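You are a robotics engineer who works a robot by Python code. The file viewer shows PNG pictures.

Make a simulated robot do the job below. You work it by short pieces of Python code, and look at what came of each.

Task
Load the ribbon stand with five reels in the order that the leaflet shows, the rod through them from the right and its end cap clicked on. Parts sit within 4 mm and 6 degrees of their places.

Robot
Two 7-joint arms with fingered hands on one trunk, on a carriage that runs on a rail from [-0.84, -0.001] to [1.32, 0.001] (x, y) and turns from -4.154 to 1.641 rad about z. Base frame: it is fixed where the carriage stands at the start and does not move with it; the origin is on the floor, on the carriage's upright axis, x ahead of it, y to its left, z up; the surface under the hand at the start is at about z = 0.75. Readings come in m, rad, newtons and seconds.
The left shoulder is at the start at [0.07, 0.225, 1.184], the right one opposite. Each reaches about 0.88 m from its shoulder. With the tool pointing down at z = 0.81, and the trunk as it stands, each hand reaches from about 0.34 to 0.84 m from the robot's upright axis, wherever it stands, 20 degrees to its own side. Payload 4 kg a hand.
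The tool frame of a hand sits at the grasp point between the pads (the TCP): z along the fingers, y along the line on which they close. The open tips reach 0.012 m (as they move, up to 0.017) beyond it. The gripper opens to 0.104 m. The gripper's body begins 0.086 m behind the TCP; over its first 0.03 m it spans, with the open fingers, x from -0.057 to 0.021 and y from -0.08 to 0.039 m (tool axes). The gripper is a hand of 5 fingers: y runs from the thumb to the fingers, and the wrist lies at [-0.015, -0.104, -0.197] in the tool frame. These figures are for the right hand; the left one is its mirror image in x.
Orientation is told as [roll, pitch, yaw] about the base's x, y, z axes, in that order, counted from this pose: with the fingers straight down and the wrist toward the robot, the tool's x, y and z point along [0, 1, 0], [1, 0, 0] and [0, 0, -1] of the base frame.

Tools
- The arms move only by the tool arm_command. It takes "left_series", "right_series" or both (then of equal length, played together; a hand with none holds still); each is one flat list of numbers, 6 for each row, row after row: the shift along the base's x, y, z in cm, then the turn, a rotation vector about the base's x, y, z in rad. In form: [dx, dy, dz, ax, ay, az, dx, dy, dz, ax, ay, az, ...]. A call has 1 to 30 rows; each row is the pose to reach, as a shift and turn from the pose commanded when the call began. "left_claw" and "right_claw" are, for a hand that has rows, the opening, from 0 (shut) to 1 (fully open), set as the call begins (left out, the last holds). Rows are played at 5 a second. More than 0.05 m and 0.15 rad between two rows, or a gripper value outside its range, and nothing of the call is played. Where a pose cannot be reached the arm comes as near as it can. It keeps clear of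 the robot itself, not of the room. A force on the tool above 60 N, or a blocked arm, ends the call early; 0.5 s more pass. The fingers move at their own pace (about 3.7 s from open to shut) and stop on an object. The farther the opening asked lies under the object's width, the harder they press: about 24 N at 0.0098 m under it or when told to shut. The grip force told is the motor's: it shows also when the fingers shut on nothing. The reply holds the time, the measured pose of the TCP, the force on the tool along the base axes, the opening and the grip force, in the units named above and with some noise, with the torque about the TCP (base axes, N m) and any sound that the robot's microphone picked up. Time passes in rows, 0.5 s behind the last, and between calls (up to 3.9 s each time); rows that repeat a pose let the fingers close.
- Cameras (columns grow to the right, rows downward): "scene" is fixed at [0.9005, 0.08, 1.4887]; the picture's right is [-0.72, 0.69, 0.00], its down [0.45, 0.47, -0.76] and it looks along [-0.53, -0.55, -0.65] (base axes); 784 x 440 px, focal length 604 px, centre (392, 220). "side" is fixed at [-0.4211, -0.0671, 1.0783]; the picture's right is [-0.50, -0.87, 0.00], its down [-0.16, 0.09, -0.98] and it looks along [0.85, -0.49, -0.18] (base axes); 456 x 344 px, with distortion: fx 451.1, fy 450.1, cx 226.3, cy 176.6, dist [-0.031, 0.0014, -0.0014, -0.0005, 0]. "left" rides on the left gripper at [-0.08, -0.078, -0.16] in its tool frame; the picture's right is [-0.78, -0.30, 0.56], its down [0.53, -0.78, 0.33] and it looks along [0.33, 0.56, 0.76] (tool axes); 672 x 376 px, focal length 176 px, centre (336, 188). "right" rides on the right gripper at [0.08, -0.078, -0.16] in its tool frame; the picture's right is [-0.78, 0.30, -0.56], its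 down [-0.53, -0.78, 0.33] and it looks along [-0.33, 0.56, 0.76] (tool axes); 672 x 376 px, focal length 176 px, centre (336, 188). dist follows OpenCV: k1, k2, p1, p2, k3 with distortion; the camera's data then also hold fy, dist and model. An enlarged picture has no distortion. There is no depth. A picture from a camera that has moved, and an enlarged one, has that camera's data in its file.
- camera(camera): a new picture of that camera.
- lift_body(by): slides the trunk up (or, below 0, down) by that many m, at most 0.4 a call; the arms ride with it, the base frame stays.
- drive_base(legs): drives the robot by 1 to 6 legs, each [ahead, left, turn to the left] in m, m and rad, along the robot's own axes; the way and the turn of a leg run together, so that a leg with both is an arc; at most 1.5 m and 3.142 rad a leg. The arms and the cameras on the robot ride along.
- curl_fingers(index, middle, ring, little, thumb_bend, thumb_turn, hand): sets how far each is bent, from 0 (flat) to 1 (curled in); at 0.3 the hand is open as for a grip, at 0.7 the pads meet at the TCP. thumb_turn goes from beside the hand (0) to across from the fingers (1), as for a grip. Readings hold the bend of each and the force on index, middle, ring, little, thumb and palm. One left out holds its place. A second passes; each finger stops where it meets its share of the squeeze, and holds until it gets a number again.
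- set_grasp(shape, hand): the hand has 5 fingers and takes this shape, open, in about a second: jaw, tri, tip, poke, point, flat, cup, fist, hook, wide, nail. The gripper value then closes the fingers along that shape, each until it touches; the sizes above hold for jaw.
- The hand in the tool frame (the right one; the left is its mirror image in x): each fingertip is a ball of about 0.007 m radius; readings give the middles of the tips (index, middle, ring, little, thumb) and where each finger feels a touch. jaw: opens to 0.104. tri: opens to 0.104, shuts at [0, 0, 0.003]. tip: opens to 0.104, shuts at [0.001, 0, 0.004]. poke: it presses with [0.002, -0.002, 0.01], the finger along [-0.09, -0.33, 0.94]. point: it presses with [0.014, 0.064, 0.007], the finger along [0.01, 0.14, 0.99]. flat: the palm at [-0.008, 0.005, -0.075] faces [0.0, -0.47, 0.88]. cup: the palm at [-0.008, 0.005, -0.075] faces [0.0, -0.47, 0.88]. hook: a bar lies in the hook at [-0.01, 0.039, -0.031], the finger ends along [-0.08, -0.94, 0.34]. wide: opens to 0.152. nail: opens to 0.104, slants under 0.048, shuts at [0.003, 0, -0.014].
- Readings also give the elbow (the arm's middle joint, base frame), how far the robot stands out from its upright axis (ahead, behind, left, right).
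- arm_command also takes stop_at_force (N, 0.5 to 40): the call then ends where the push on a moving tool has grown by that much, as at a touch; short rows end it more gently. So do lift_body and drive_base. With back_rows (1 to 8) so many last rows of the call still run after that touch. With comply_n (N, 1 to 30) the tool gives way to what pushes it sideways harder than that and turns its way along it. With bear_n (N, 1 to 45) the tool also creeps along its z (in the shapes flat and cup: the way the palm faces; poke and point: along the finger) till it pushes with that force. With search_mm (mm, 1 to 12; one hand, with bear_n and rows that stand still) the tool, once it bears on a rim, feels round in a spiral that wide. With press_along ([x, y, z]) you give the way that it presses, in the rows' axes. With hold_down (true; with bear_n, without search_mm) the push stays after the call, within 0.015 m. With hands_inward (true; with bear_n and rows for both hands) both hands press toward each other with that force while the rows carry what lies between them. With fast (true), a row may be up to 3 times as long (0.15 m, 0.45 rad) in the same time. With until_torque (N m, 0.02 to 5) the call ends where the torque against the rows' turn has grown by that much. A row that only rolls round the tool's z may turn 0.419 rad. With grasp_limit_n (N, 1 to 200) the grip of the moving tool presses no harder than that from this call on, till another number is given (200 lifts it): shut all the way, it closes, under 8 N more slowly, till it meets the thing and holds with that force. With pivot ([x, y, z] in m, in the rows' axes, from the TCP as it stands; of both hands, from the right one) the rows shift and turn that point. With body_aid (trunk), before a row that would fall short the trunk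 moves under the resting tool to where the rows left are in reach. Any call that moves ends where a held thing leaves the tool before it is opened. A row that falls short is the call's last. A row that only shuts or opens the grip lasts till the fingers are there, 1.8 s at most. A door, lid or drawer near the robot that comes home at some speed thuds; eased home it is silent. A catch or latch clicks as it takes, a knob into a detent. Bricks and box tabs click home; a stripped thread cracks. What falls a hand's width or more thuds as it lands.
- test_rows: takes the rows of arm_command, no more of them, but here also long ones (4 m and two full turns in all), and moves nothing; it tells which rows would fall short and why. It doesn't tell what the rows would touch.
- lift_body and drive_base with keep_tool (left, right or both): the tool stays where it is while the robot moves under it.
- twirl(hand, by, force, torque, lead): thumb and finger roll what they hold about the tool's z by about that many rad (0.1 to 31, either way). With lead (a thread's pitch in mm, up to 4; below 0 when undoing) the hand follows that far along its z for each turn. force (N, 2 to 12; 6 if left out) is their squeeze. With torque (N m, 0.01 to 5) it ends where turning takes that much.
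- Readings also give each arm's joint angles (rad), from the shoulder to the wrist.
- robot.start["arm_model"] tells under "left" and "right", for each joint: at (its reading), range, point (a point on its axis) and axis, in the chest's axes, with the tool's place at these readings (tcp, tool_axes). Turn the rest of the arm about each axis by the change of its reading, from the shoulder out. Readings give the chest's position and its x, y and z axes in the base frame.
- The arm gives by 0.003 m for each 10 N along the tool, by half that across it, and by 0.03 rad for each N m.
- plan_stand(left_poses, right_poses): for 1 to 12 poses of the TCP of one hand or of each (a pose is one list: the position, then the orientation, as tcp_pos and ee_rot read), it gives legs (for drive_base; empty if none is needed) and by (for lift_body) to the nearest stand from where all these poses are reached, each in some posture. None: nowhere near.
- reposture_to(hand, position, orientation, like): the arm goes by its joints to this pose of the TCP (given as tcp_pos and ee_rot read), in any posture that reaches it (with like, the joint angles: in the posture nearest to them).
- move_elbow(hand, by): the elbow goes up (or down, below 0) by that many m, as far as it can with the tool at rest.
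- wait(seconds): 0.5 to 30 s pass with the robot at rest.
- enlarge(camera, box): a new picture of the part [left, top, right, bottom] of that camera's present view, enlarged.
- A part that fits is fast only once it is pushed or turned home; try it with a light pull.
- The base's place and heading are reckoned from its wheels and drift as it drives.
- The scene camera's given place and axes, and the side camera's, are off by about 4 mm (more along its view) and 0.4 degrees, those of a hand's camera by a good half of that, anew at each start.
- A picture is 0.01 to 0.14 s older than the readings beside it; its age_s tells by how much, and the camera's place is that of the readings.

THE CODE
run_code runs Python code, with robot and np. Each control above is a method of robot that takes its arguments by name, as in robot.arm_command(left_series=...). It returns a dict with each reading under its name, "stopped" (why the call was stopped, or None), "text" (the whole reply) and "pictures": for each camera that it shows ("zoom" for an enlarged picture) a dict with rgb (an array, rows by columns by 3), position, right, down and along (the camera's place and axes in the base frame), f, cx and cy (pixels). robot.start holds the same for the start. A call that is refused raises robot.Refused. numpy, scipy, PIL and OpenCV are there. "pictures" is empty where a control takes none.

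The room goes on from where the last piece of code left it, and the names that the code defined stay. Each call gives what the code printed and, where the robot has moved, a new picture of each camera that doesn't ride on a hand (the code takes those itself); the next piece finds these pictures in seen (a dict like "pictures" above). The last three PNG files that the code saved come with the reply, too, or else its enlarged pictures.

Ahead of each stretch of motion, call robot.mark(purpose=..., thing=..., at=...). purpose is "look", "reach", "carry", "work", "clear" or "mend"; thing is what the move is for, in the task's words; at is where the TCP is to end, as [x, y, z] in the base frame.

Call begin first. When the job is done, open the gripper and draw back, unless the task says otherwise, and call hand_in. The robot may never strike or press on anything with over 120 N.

Request:
begin()

```text
The code runs in /workdir/runs/start0.
time: 0.0
left_tcp_pos: [0.5604, -0.0167, 1.0869]
left_ee_rot: [-0.001, 0.001, -0.002]
left_force: [0.3, 1.0, -0.7]
left_moment: [0.01, -0.04, 0.02]
left_width: 0.1035
left_grip_force: 0.1
left_shape: jaw
left_bend: [0.3, 0.3, 0.3, 0.3, 0.3, 0.97]
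left_finger forces: [0.1, 0.1, 0.0, 0.0, 0.1, 0.0]
left_fingertips: [[-0.0062, 0.0578, 0.0032], [0.0106, 0.0597, 0.0041], [0.0276, 0.0594, -0.0002], [0.0426, 0.0569, -0.0192], [-0.0006, -0.0594, 0.0016]]
left_joint angles: [1.386, 0.194, -1.045, 1.724, 0.764, -1.899, 1.162]
left_elbow: [0.4052, 0.2706, 1.1345]
right_tcp_pos: [0.2817, -0.4367, 0.9861]
right_ee_rot: [0.001, 0.0, 0.001]
right_force: [-0.1, 0.0, -0.3]
right_moment: [-0.06, -0.02, 0.02]
right_width: 0.1037
right_grip_force: 0.0
right_shape: jaw
right_bend: [0.3, 0.3, 0.3, 0.3, 0.3, 0.97]
right_finger forces: [0.0, 0.1, 0.0, 0.0, 0.0, 0.0]
right_fingertips: [[0.0062, 0.0576, 0.0032], [-0.011, 0.0585, 0.0043], [-0.0274, 0.0589, 0.0003], [-0.0432, 0.0575, -0.0195], [-0.0007, -0.0586, 0.0018]]
right_joint angles: [0.38, 2.522, -1.126, 2.484, 0.428, -0.01, 1.503]
right_elbow: [-0.0193, -0.4362, 1.4336]
trunk travel left (down, up): [-0.679, 0.261]
robot x, y, heading: [-0.0031, 0.0001, -0.002]
stands out: [1.54, 1.06, 0.34, 0.512]
chest position: [0.0006, -0.0005, 1.1831]
chest axes: [[1.0, 0.0, 0.0], [0.0, 1.0, 0.0], [0.0, 0.0, 1.0]]
at 0 s; pictures: scene, side
```

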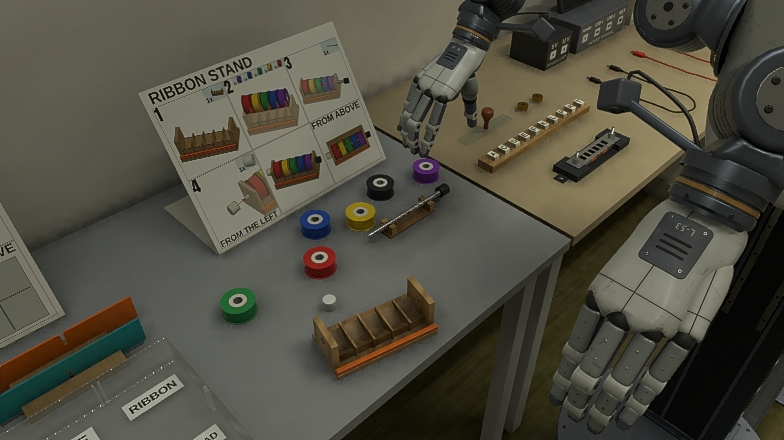

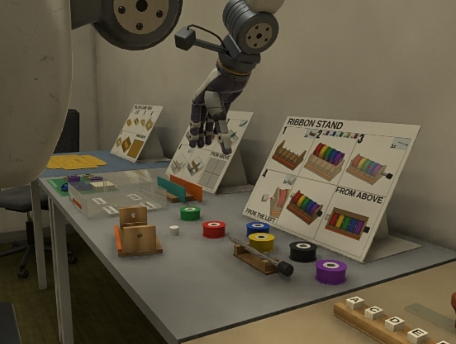

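```python
from PIL import Image
print(robot.start.keys())
print({k:(v if k!='rgb' else v.shape) for k,v in robot.start['pictures']['scene'].items()})
print({k:(v if k!='rgb' else v.shape) for k,v in robot.start['pictures']['side'].items()})
def zoom(cam,box,name):
    r=robot.enlarge(camera=cam,box=box)
    p=r['pictures']['zoom']
    Image.fromarray(p['rgb']).save(name)
    return p
z1=zoom('scene',[130,10,400,260],'z1.png')
print({k:(v if k!='rgb' else v.shape) for k,v in z1.items()})
z2=zoom('scene',[215,45,325,145],'z2.png')
z3=zoom('side',[240,105,430,265],'z3.png')
print(robot.start['arm_model'])
```

```text
dict_keys(['stopped', 'text', 'time', 'left_tcp_pos', 'left_ee_rot', 'left_force', 'left_moment', 'left_width', 'left_grip_force', 'left_shape', 'left_bend', 'left_finger forces', 'left_fingertips', 'left_joint angles', 'left_elbow', 'right_tcp_pos', 'right_ee_rot', 'right_force', 'right_moment', 'right_width', 'right_grip_force', 'right_shape', 'right_bend', 'right_finger forces', 'right_fingertips', 'right_joint angles', 'right_elbow', 'trunk travel left (down, up)', 'robot x, y, heading', 'stands out', 'chest position', 'chest axes', 'pictures', 'arm_model'])
{'position': array([0.9005, 0.08  , 1.4887]), 'right': array([-0.7201,  0.6938,  0.    ]), 'down': array([ 0.4493,  0.4664, -0.762 ]), 'along': array([-0.5287, -0.5487, -0.6476]), 'f': 604.4, 'cx': 392.0, 'cy': 220.0, 'age_s': 0.11, 'rgb': (440, 784, 3)}
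{'position': array([-0.4211, -0.0671,  1.0783]), 'right': array([-0.4962, -0.8682,  0.    ]), 'down': array([-0.1574,  0.0899, -0.9834]), 'along': array([ 0.8538, -0.488 , -0.1813]), 'f': 451.1, 'cx': 226.3, 'cy': 176.6, 'fy': 450.1, 'dist': array([-0.031 ,  0.0014, -0.0014, -0.0005,  0.    ]), 'model': 'radial', 'age_s': 0.103, 'rgb': (344, 456, 3)}
{'position': array([0.9005, 0.08  , 1.4887]), 'right': array([-0.7201,  0.6938,  0.    ]), 'down': array([ 0.4493,  0.4664, -0.762 ]), 'along': array([-0.5287, -0.5487, -0.6476]), 'f': 1063.8, 'cx': 615.5, 'cy': 369.6, 'age_s': 0.11, 'rgb': (440, 784, 3)}
{'left': {'at': [1.38509, 0.19408, -1.04632, 1.72369, 0.76358, -1.89892, 1.16239], 'range': [[-1.15192, 2.96706], [-0.40143, 2.56563], [-2.56563, 2.56563], [0.03491, 2.51327], [-2.86234, 2.86234], [-2.00713, 2.00713], [-3.00197, 3.00197]], 'point': [[0.07, 0.155, 0.0], [0.07, 0.225, 0.0], [0.1683, 0.2447, -0.0185], [0.403, 0.2736, -0.0524], [0.4338, 0.1859, -0.005], [0.457, -0.0032, 0.1002], [0.4901, -0.0032, 0.0563]], 'axis': [[0.0, -1.0, 0.0], [0.1846, 0.0, 0.9828], [-0.9643, -0.1929, 0.1811], [-0.0648, -0.4914, -0.8685], [-0.1068, 0.8688, -0.4836], [-0.7329, -0.3974, -0.5521], [-0.6016, -0.0003, 0.7988]], 'slides': [False, False, False, False, False, False, False], 'tcp': [0.5614, -0.0181, -0.0971], 'tool_axes': [[-0.0004, 1.0, 0.0001], [1.0, 0.0004, -0.0003], [-0.0003, 0.0001, -1.0]]}, 'right': {'at': [0.38031, 2.5227, -1.12521, 2.48413, 0.42778, -0.00995, 1.50203], 'range': [[-1.15192, 2.96706], [-0.40143, 2.56563], [-2.56563, 2.56563], [0.03491, 2.51327], [-2.86234, 2.86234], [-2.00713, 2.00713], [-3.00197, 3.00197]], 'point': [[0.07, -0.155, 0.0], [0.07, -0.225, 0.0], [0.0391, -0.2842, 0.0771], [-0.0209, -0.437, 0.2506], [0.0465, -0.4547, 0.173], [0.1776, -0.4525, -0.0006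], [0.2108, -0.4525, -0.0445]], 'axis': [[0.0, -1.0, 0.0], [-0.9286, 0.0, -0.3712], [-0.3023, -0.5802, 0.7563], [0.745, 0.3511, 0.5671], [0.6026, 0.0101, -0.7979], [0.7965, -0.069, 0.6007], [0.6021, 0.0001, -0.7984]], 'slides': [False, False, False, False, False, False, False], 'tcp': [0.2822, -0.4374, -0.1978], 'tool_axes': [[0.0002, 1.0, 0.0002], [1.0, -0.0002, 0.0004], [0.0004, 0.0002, -1.0]]}}
at 0 s; pictures: z1.png, z2.png, z3.png
```

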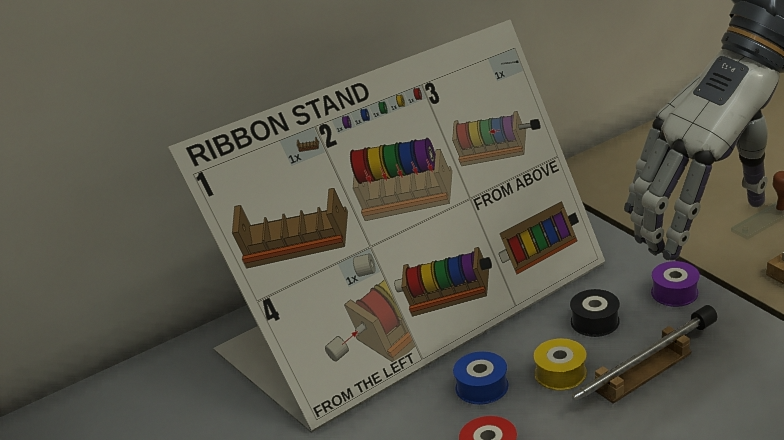

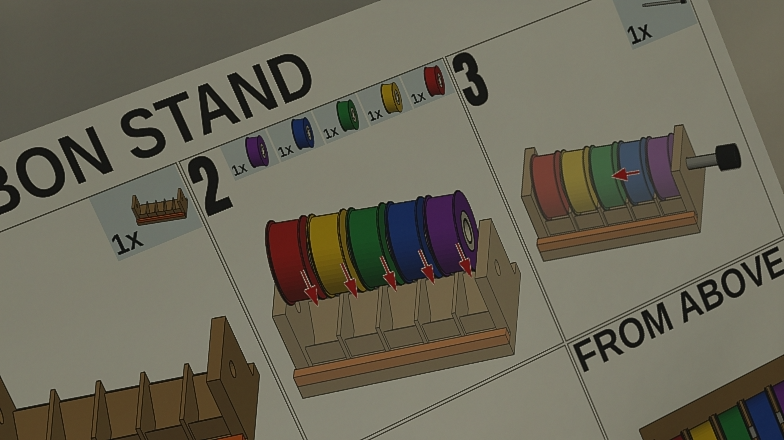

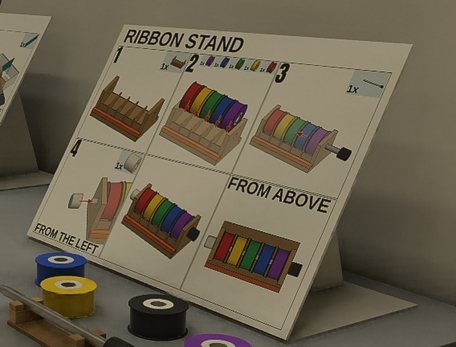

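```python
zs=zoom('scene',[300,270,450,390],'z1.png')
zr=zoom('scene',[345,150,475,250],'z2.png')
zl=zoom('scene',[200,120,390,260],'z3.png')
```

```text
at 0 s; pictures: z1.png, z2.png, z3.png
```

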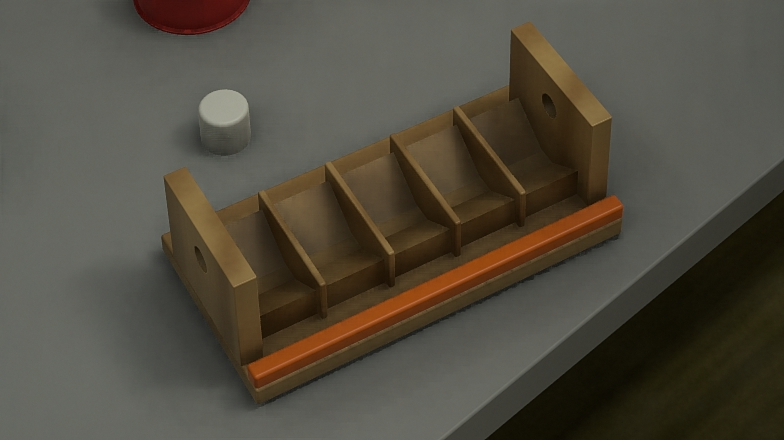

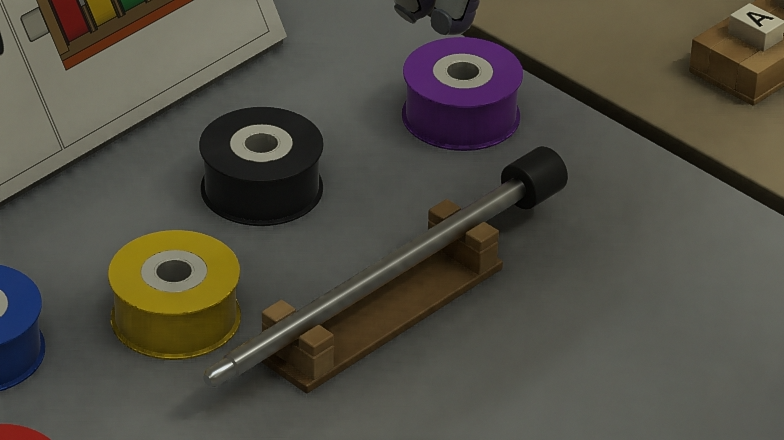

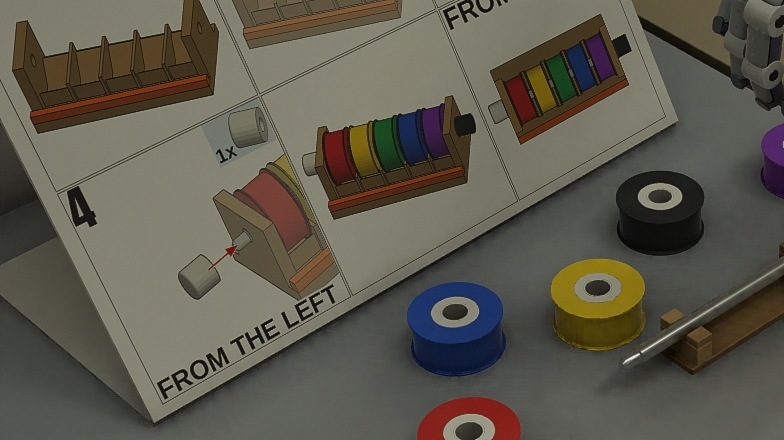

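```python
ss=zoom('side',[105,200,185,262],'z1.png')
sr=zoom('side',[222,222,302,282],'z2.png')
zc=zoom('scene',[210,235,350,330],'z3.png')
```

```text
at 0 s; pictures: z1.png, z2.png, z3.png
```

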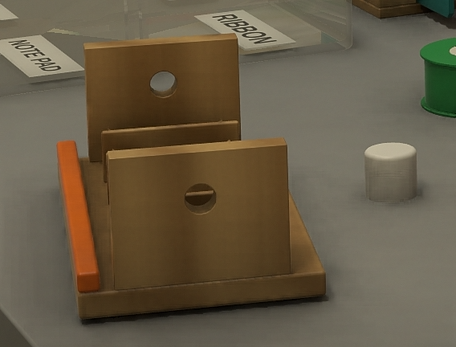

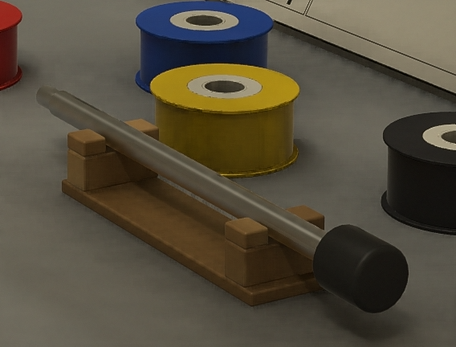

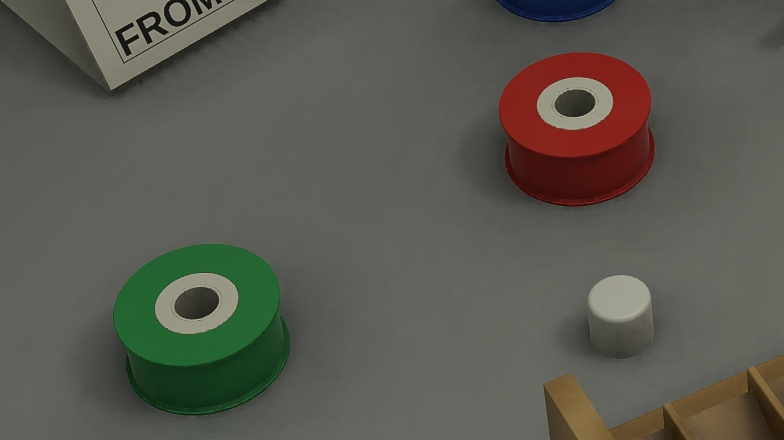

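```python
pl=robot.camera(camera='left')['pictures']['left']
pr=robot.camera(camera='right')['pictures']['right']
Image.fromarray(pl['rgb']).resize((1344,752)).save('z1.png')
Image.fromarray(pr['rgb']).resize((1344,752)).save('z2.png')
print({k:(v if k!='rgb' else v.shape) for k,v in pl.items()})
print({k:(v if k!='rgb' else v.shape) for k,v in pr.items()})
```

```text
{'position': array([ 0.4843, -0.1011,  1.2463]), 'right': array([-0.2959, -0.7762, -0.5567]), 'down': array([-0.7767,  0.5348, -0.3328]), 'along': array([ 0.556 ,  0.3339, -0.7611]), 'f': 176.1, 'cx': 336.0, 'cy': 188.0, 'age_s': 0.036, 'rgb': (376, 672, 3)}
{'position': array([ 0.203 , -0.3567,  1.1443]), 'right': array([ 0.2961, -0.7759,  0.5571]), 'down': array([-0.7767, -0.5351, -0.3324]), 'along': array([ 0.556 , -0.3343, -0.761 ]), 'f': 176.1, 'cx': 336.0, 'cy': 188.0, 'age_s': 0.054, 'rgb': (376, 672, 3)}
at 0 s; pictures: z1.png, z2.png
```

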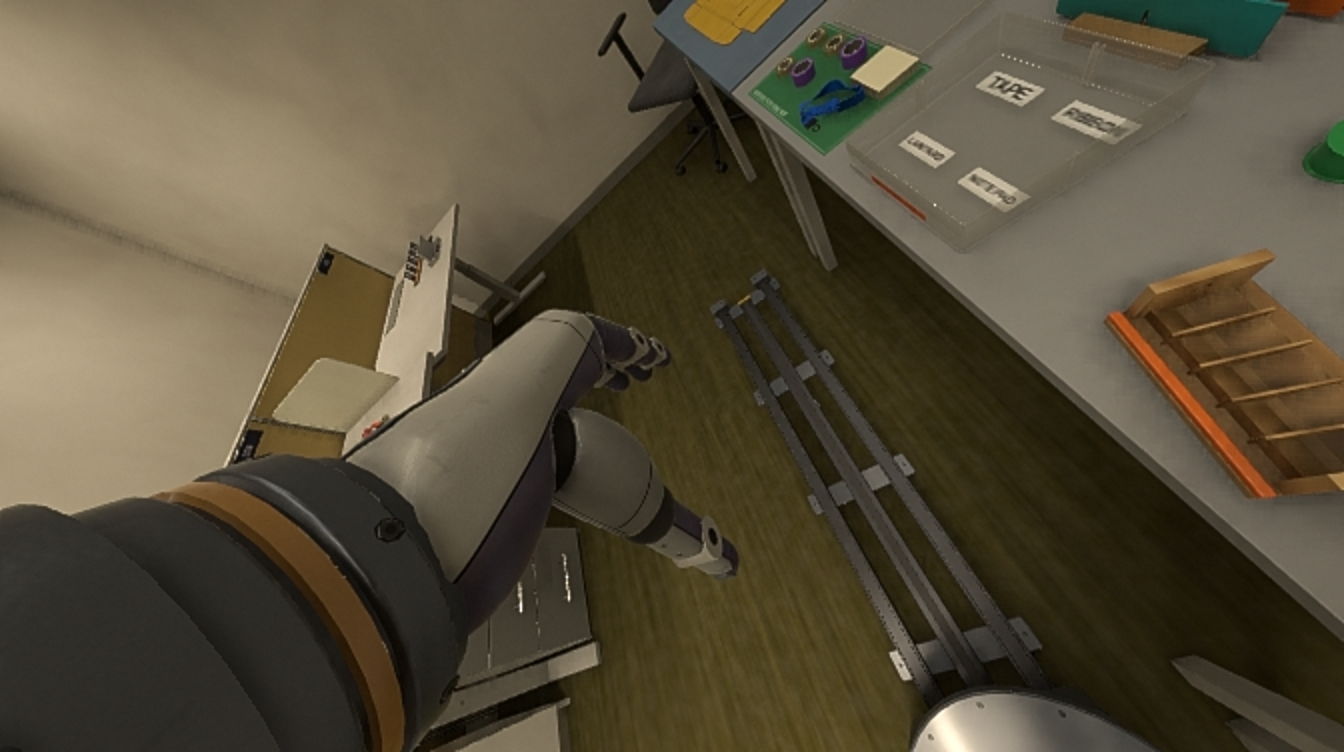

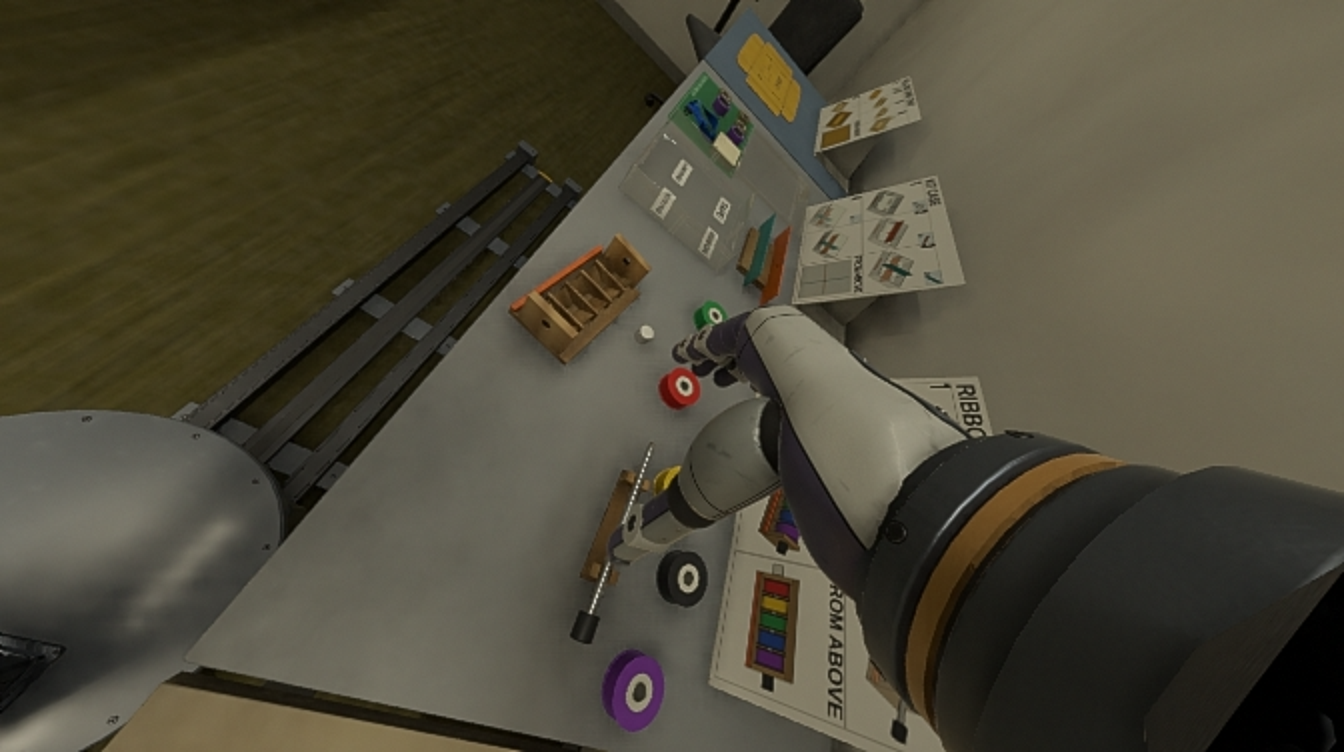

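```python
import cv2
from scipy.spatial.transform import Rotation as Rot
np.set_printoptions(precision=4,suppress=True,linewidth=160)
def ray(p,u,v):
    d=p['along']+p['right']*(u-p['cx'])/p['f']+p['down']*(v-p['cy'])/p.get('fy',p['f'])
    return np.array(p['position']),d/np.linalg.norm(d)
def onz(p,u,v,z):
    o,d=ray(p,u,v); return o+d*(z-o[2])/d[2]
def proj(p,X):
    X=np.atleast_2d(X)-p['position']
    z=X@p['along']
    return np.c_[p['cx']+p['f']*(X@p['right'])/z,p['cy']+p.get('fy',p['f'])*(X@p['down'])/z]
def tri(*obs):
    A=np.zeros((3,3));b=np.zeros(3);rs=[]
    for p,u,v in obs:
        o,d=ray(p,u,v);M=np.eye(3)-np.outer(d,d);A+=M;b+=M@o;rs.append((o,M))
    X=np.linalg.solve(A,b)
    return X,[round(float(np.linalg.norm(M@(X-o))),4) for o,M in rs]
for n,a,b in [('R outer back top',(529,22),(287,144)),('R outer front top',(611,118),(107,158)),('L inner back top',(185,168),(238,39)),('L inner front top',(256,277),(85,48)),('cap top',(224,106),(390,151)),('base FR bottom',(621,234),(80,319))]:
    print(n,tri((zs,*a),(ss,*b)))
print('yellow top',tri((zr,174,271),(sr,224,87)))
print('rod tip',tri((zr,207,379),(sr,39,94)))
print('blue top',tri((zl,455,312),(sr,204,20)))
hs=zoom('right',[245,110,345,190],'z1.png')
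hr=zoom('right',[270,210,370,370],'z2.png')
hl=zoom('left',[540,115,672,255],'z3.png')
for q in (zs,ss,hs,hr,hl): print(q['f'],q['cx'],q['cy'],q['along'])
```

```text
R outer back top (array([ 0.417 , -0.3779,  0.8117]), [0.0029, 0.0029])
R outer front top (array([ 0.4324, -0.3157,  0.8122]), [0.0024, 0.0024])
L inner back top (array([ 0.5735, -0.4159,  0.8119]), [0.0028, 0.0028])
L inner front top (array([ 0.5885, -0.354 ,  0.8128]), [0.0025, 0.0025])
cap top (array([ 0.519 , -0.4619,  0.7698]), [0.0025, 0.0025])
base FR bottom (array([ 0.4357, -0.3037,  0.7523]), [0.0029, 0.0029])
yellow top (array([ 0.3412, -0.5865,  0.7753]), [0.0031, 0.0031])
rod tip (array([ 0.376 , -0.5272,  0.773 ]), [0.0023, 0.0023])
blue top (array([ 0.416 , -0.6274,  0.7758]), [0.0032, 0.0032])
2216.3 454.3 -183.3 [-0.5287 -0.5487 -0.6476]
2501.0 679.9 -130.1 [ 0.8538 -0.488  -0.1813]
827.8 528.7 366.6 [ 0.556  -0.3343 -0.761 ]
413.9 373.6 -51.7 [ 0.556  -0.3343 -0.761 ]
473.0 -230.4 196.1 [ 0.556   0.3339 -0.7611]
at 0 s; pictures: z1.png, z2.png, z3.png
```

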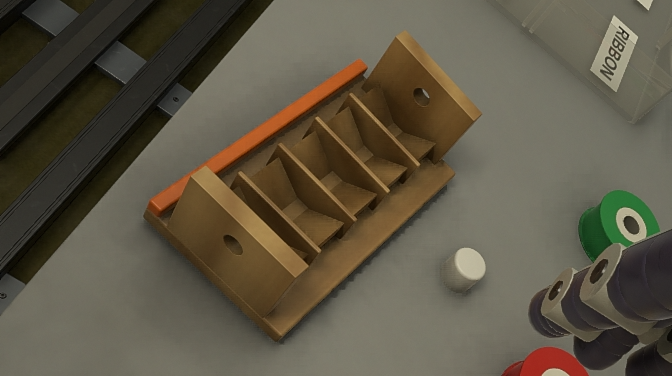

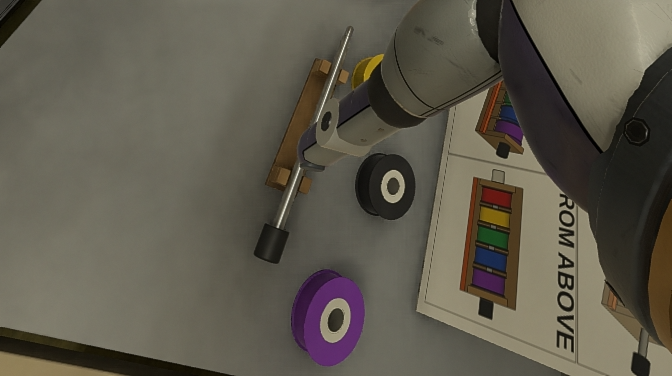

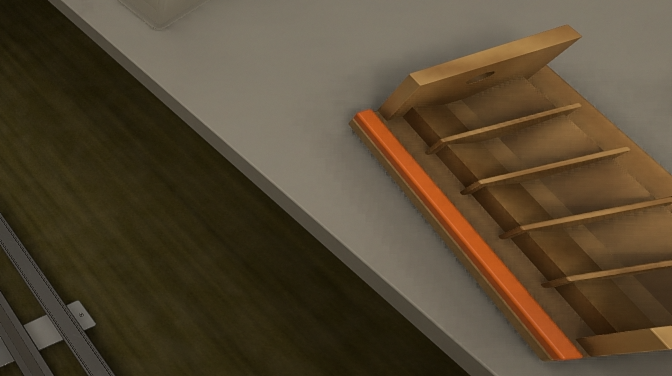

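```python
from scipy.optimize import least_squares
def corr(p,c):
    # c: 3 shift (cam axes), 3 rotation (cam axes)
    Rm=np.c_[p['right'],p['down'],p['along']]
    U,_,Vt=np.linalg.svd(Rm);Rm=U@Vt
    q=dict(p);q['position']=np.array(p['position'])+Rm@c[:3]
    R2=Rm@Rot.from_rotvec(c[3:]).as_matrix()
    q['right'],q['down'],q['along']=R2.T
    return q
def standpts(s):
    cx,cy,th,zt,Li,t,W,dh,dd,Wd,pitch=s
    u=np.array([np.cos(th),np.sin(th),0]);v=np.array([-np.sin(th),np.cos(th),0]);w=np.array([0,0,1.]);O=np.array([cx,cy,zt])
    P={}
    for n,sg in(('L',1),('R',-1)):
        for m,l in(('i',Li),('o',Li+t)):
            P[n+m+'f']=O+sg*l*u+W*v;P[n+m+'b']=O+sg*l*u-W*v;P[n+m+'h']=O+sg*l*u-dh*w
    for k in range(4):
        P['d%df'%k]=O+(1.5-k)*pitch*u+Wd*v-dd*w;P['d%db'%k]=O+(1.5-k)*pitch*u-Wd*v-dd*w
    return P
obs=[]
def add(cam,p,d):
    for k,uv in d.items(): obs.append((cam,p,k,np.array(uv,float)))
add(0,zs,dict(Rib=(511,30),Rob=(529,22),Rof=(611,118),Rif=(593,127),Lob=(164,177),Lib=(185,168),Lif=(256,277),Lof=(235,287),Rih=(549,105),Loh=(200,259),d0b=(262,193),d1b=(329,164),d2b=(394,136),d3b=(457,108),d0f=(324,286),d1f=(392,253),d2f=(458,222),d3f=(523,192),cap=(224,106)))
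add(0,zr,dict(yellow=(174,271),black=(261,143),purple=(463,71),tip=(207,379)))
add(0,zl,dict(blue=(455,312)))
add(0,zc,dict(green=(197,303),red=(575,103),cap=(619,298)))
add(1,ss,dict(Rob=(287,144),Rof=(107,158),Lib=(238,39),Lif=(85,48),Roh=(201,198),Lih=(163,84),cap=(390,151)))
add(1,sr,dict(yellow=(224,87),blue=(204,20),tip=(39,94)))
add(2,hs,dict(Rof=(190,175),Rif=(205,165),Rib=(308,266),Rob=(297,277),Lif=(396,36),Lof=(406,30),Lob=(482,114),Lib=(475,121),Roh=(233,245),Lih=(422,96),d3f=(240,173),d2f=(280,144),d1f=(317,118),d0f=(351,94),d3b=(320,251),d2b=(356,219),d1b=(389,190),d0b=(419,164),cap=(470,264),green=(631,224)))
add(2,hr,dict(black=(393,186),purple=(336,319),tip=(351,27)))
add(3,hl,dict(Lof=(409,73),Lif=(417,86),Lob=(570,25),Lib=(582,36),Lih=(481,76)))
free=['cap','yellow','black','purple','tip','blue','green','red']
x0=np.r_[np.zeros(24),[0.507,-0.367,-0.24,0.812,0.075,0.01,0.032,0.018,0.027,0.03,0.03],np.tile([0.4,-0.55,0.775],len(free))]
sig=[np.r_[.004,.004,.006,[.007]*3]]*2+[np.r_[.0025,.0025,.003,[.004]*3]]*2
def res(x):
    P=standpts(x[24:35]);
    for i,k in enumerate(free):P[k]=x[35+3*i:38+3*i]
    r=[]
    for cam,p,k,uv in obs: r+=list(proj(corr(p,x[6*cam:6*cam+6]),P[k])[0]-uv)
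    for c in range(4): r+=list(x[6*c:6*c+6]/sig[c])
    for k in ['black','purple','blue','green','red']: r.append((P[k][2]-P['yellow'][2])/0.0001)
    return np.array(r)
sol=least_squares(res,x0,x_scale=0.01);x=sol.x
print(np.sqrt(np.mean(sol.fun**2)));print(x[:24].reshape(4,6));print(x[24:35])
PT={k:x[35+3*i:38+3*i] for i,k in enumerate(free)};print(PT)
CC={n:x[6*i:6*i+6] for i,n in enumerate(['scene','side','right','left'])};SP=x[24:35].copy()
cov=np.linalg.inv(sol.jac.T@sol.jac);print(np.sqrt(np.diag(cov))[24:38])
print('base bottom', tri((corr(zs,CC['scene']),621,234),(corr(ss,CC['side']),80,319)))
def zoom2(cam,box,name,k=2):
    p=robot.enlarge(camera=cam,box=box)['pictures']['zoom']
    im=Image.fromarray(p['rgb']);im.resize((im.width*k,im.height*k),Image.BICUBIC).save(name);return p
a1=zoom2('scene',[335,160,465,245],'z1.png')
a2=zoom2('scene',[385,20,505,165],'z2.png')
a3=zoom2('side',[165,15,285,160],'z3.png',3)
```

```text
0.628773716691386
[[-0.0007  0.0001  0.0005  0.0047  0.0009 -0.0008]
 [-0.0003  0.0011  0.0002 -0.0007 -0.0002 -0.0041]
 [ 0.0008 -0.0003 -0.0039 -0.0008  0.0008  0.003 ]
 [ 0.0012 -0.0001  0.0028 -0.0028 -0.004  -0.0019]]
[ 0.5041 -0.3679 -0.2377  0.8117  0.0762  0.0091  0.0318  0.0174  0.0282  0.027   0.0309]
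{'cap': array([ 0.5165, -0.4629,  0.7696]), 'yellow': array([ 0.3388, -0.5871,  0.7769]), 'black': array([ 0.2507, -0.6275,  0.7769]), 'purple': array([ 0.145 , -0.6034,  0.7769]), 'tip': array([ 0.3734, -0.528 ,  0.7739]), 'blue': array([ 0.4138, -0.6282,  0.7769]), 'green': array([ 0.6258, -0.555 ,  0.7769]), 'red': array([ 0.471 , -0.5433,  0.7769])}
[0.0021 0.0021 0.0026 0.0026 0.0004 0.0002 0.0002 0.0003 0.0003 0.0002 0.0002 0.0022 0.0024 0.0028]
base bottom (array([ 0.432 , -0.3049,  0.7521]), [0.0004, 0.0004])
at 0 s; pictures: z1.png, z2.png, z3.png
```

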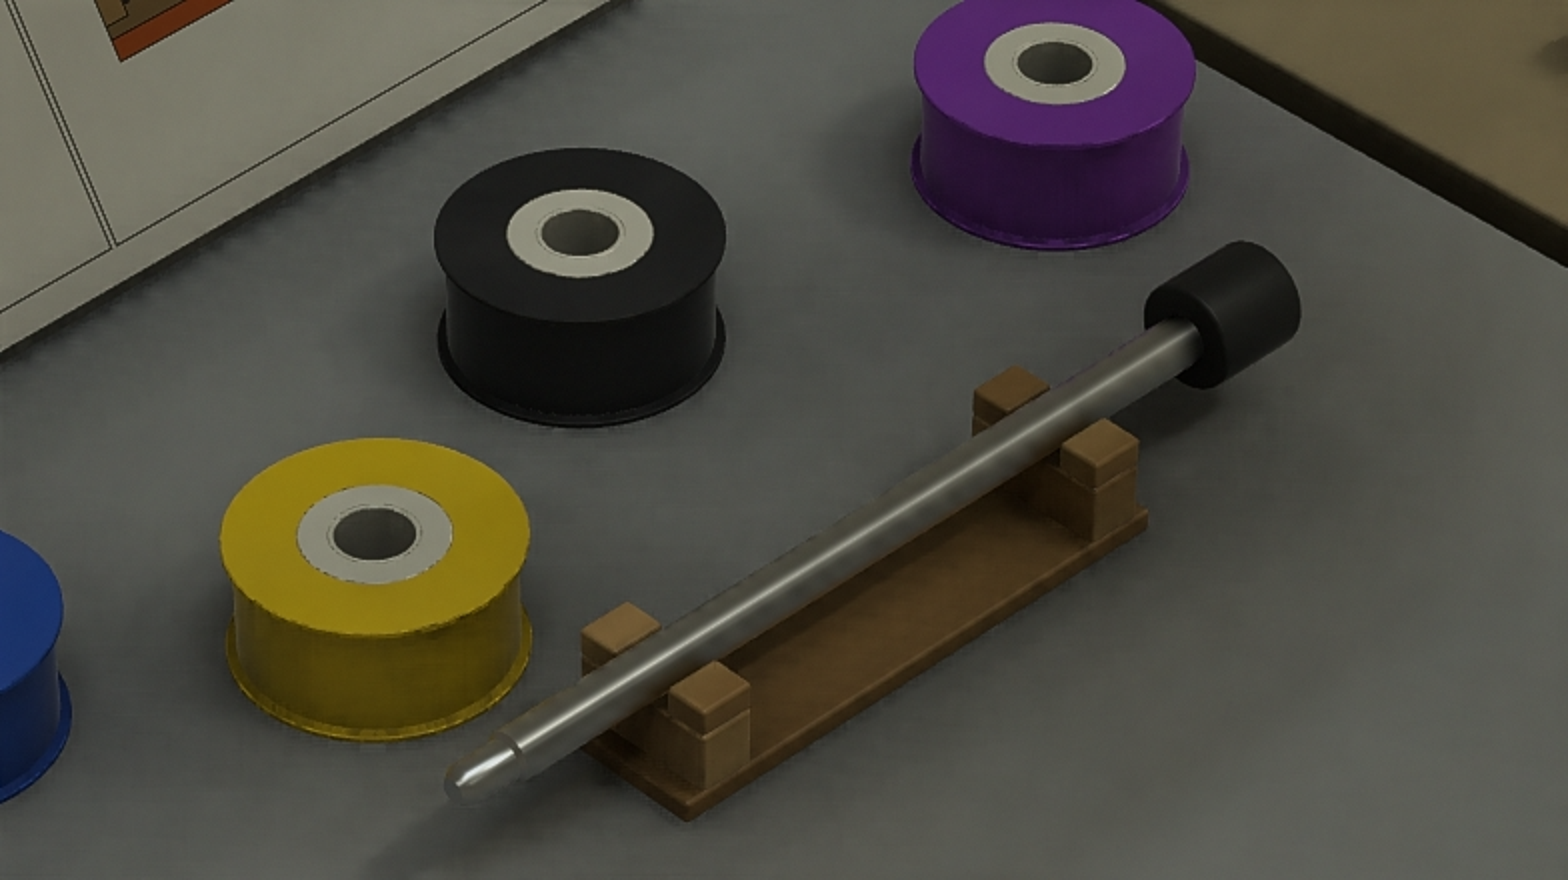

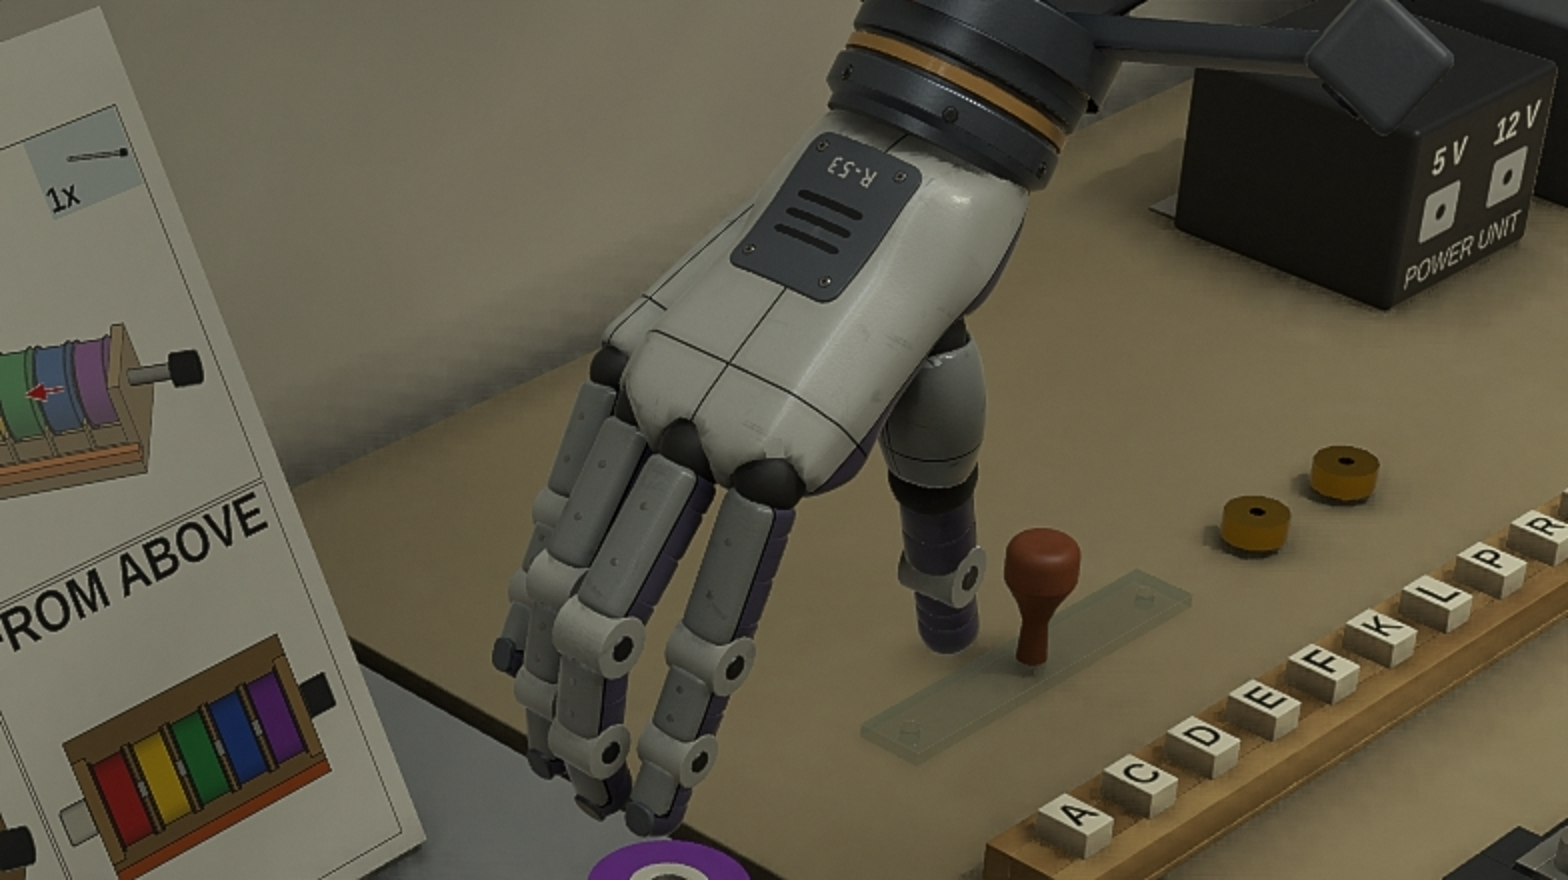

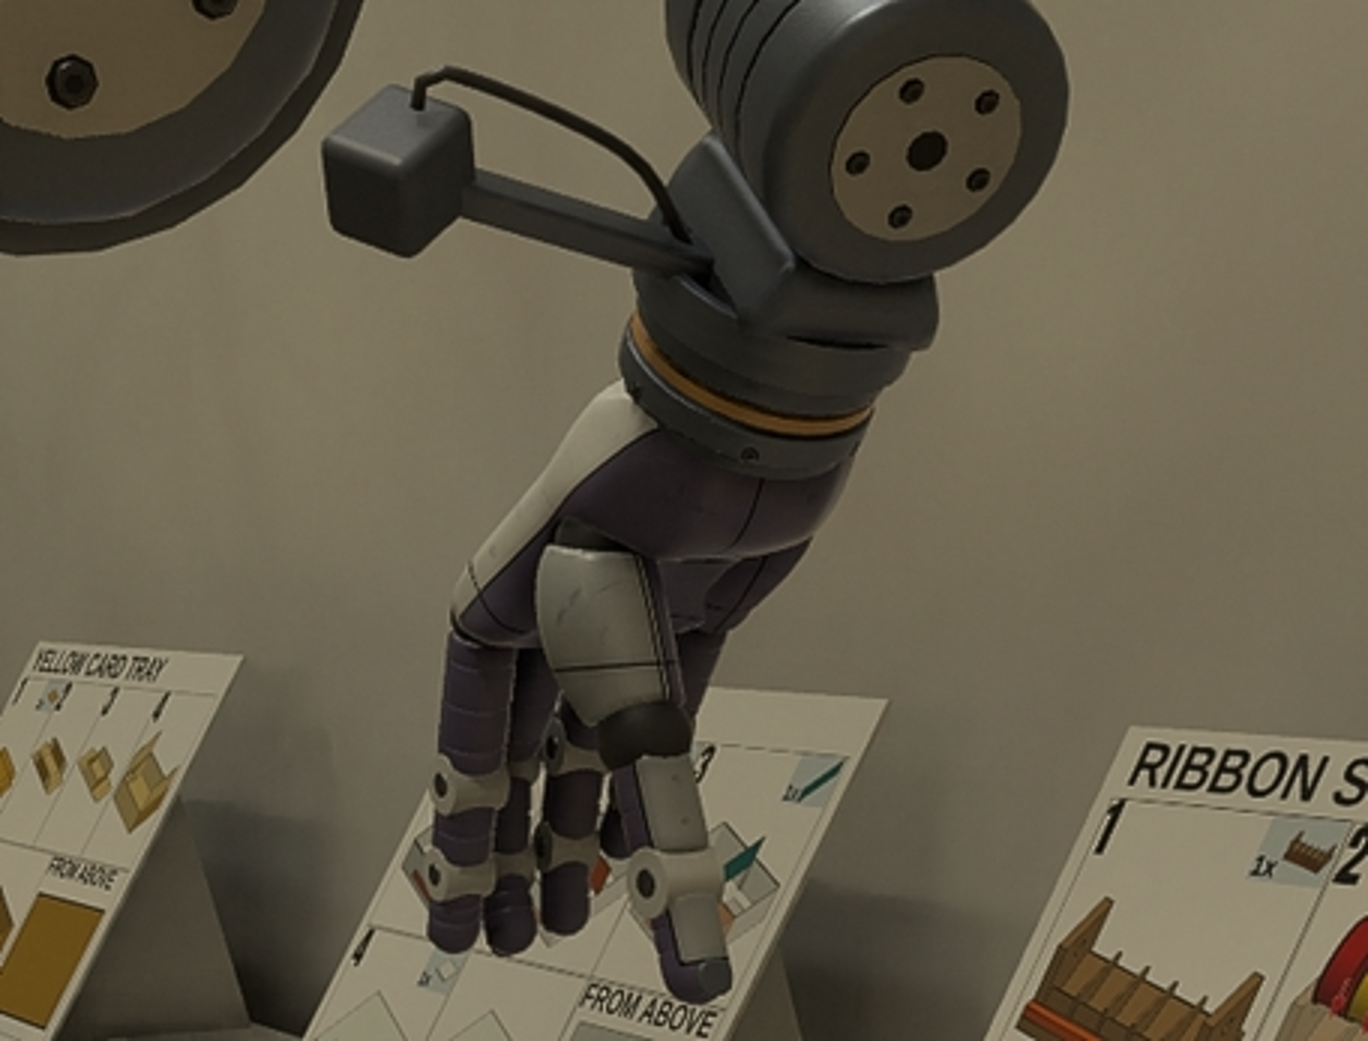

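```python
A1=corr(a1,CC['scene']);ZS=corr(zs,CC['scene']);SS=corr(ss,CC['side']);SR=corr(sr,CC['side']);HR=corr(hr,CC['right']);HS=corr(hs,CC['right']);Z1=corr(z1,CC['scene']);Z3=corr(z3,CC['side']);ZC=corr(zc,CC['scene'])
def circ(c,ax,r,n=72):
    ax=np.array(ax,float);ax/=np.linalg.norm(ax);a=np.cross(ax,[0.3,0.5,0.81]);a/=np.linalg.norm(a);b=np.cross(ax,a);t=np.linspace(0,2*np.pi,n)
    return np.array(c)+r*(np.outer(np.cos(t),a)+np.outer(np.sin(t),b))
def overlay(p,curves,name,k=2,col=(0,255,255),gain=1.3):
    im=cv2.resize(p['rgb'],None,fx=k,fy=k,interpolation=cv2.INTER_CUBIC);im=np.clip(im*gain,0,255).astype(np.uint8)
    for C in curves:
        uv=proj(p,C)*k
        for q in uv:
            if abs(q).max()<5000: cv2.circle(im,(int(q[0]),int(q[1])),1 if len(uv)>8 else 3,col,-1)
    Image.fromarray(im).save(name)
ZT=0.7512
cur=[]
for k in ['yellow','black','purple','blue']:
    c=PT[k];cur+=[circ(c,[0,0,1],0.0275),circ(c,[0,0,1],0.0075,30),circ([c[0],c[1],ZT],[0,0,1],0.0275)]
kn=tri((A1,1222/2,314/2),(SR,361,269),(HR,271,244));print('knob centre',kn)
tp=tri((A1,450/2,787/2),(SR,39,94),(HR,351,27));print(tp)
ax=tp[0]-kn[0];print(np.linalg.norm(ax),ax/np.linalg.norm(ax));ax/=np.linalg.norm(ax)
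cur+=[circ(kn[0]+s*ax,ax,0.012,40) for s in(-0.011,0.011)]+[circ(kn[0]+s*ax,ax,0.005,20) for s in(0.011,0.06,0.1,0.185)]
overlay(A1,cur,'z1.png');overlay(SR,cur,'z2.png',3)
c=PT['cap'];P=standpts(SP);uS=np.array([np.cos(SP[2]),np.sin(SP[2]),0])
overlay(SS,[circ(c,[0,0,1],0.0105,40),circ([c[0],c[1],ZT],[0,0,1],0.0105,40),circ(P['Roh'],uS,0.006,30),circ(P['Lih'],uS,0.006,30)]+[np.array([v]) for v in P.values()],'z3.png',3)
print('leaflet TL',tri((Z1,169,148),(Z3,122,24)),'TR',tri((Z1,511,20),(Z3,413,44)),'BR',tri((Z1,605,261),(Z3,288,341)),'BL',tri((Z1,312,430),(Z3,28,238)))
SC=corr(robot.start['pictures']['scene'],CC['scene'])
print('table corner',onz(SC,571,240,ZT),onz(SC,340,433,ZT))
print('cradle',onz(A1,688/2,820/2,ZT),onz(A1,1147/2,525/2,ZT),onz(A1,583/2,745/2,ZT), tri((A1,709/2,686/2),(SR,87,137)),tri((A1,1100/2,442/2),(SR,246,227)))
PL=corr(pl,CC['left']);PR=corr(pr,CC['right'])
print('box',onz(PL,962/2,250/2,ZT),onz(PL,1180/2,115/2,ZT),tri((SC,163,338),(PL,1212/2,62/2)))
```

```text
knob centre (array([ 0.1773, -0.5286,  0.7734]), [0.0003, 0.0006, 0.0004])
(array([ 0.3732, -0.5283,  0.7738]), [0.0008, 0.0008, 0.0005])
0.19591150676654748 [1.     0.0014 0.0025]
leaflet TL (array([ 0.5874, -0.8336,  1.0165]), [0.0001, 0.0001]) TR (array([ 0.1681, -0.8509,  1.0156]), [0.0009, 0.0009]) BR (array([ 0.1619, -0.7049,  0.7554]), [0.0008, 0.0008]) BL (array([ 0.58  , -0.6908,  0.7533]), [0.001, 0.001])
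table corner [ 0.0965 -0.2837  0.7512] [ 0.6489 -0.2808  0.7512]
cradle [ 0.332  -0.513   0.7512] [ 0.2133 -0.5131  0.7512] [ 0.3316 -0.5405  0.7512] (array([ 0.3225, -0.5177,  0.7739]), [0.0001, 0.0001]) (array([ 0.223 , -0.5174,  0.774 ]), [0.0002, 0.0002])
box [ 0.7507 -0.3205  0.7512] [ 0.7506 -0.5393  0.7512] (array([ 0.7529, -0.5438,  0.8031]), [0.0005, 0.0005])
at 0 s; pictures: z1.png, z2.png, z3.png
```

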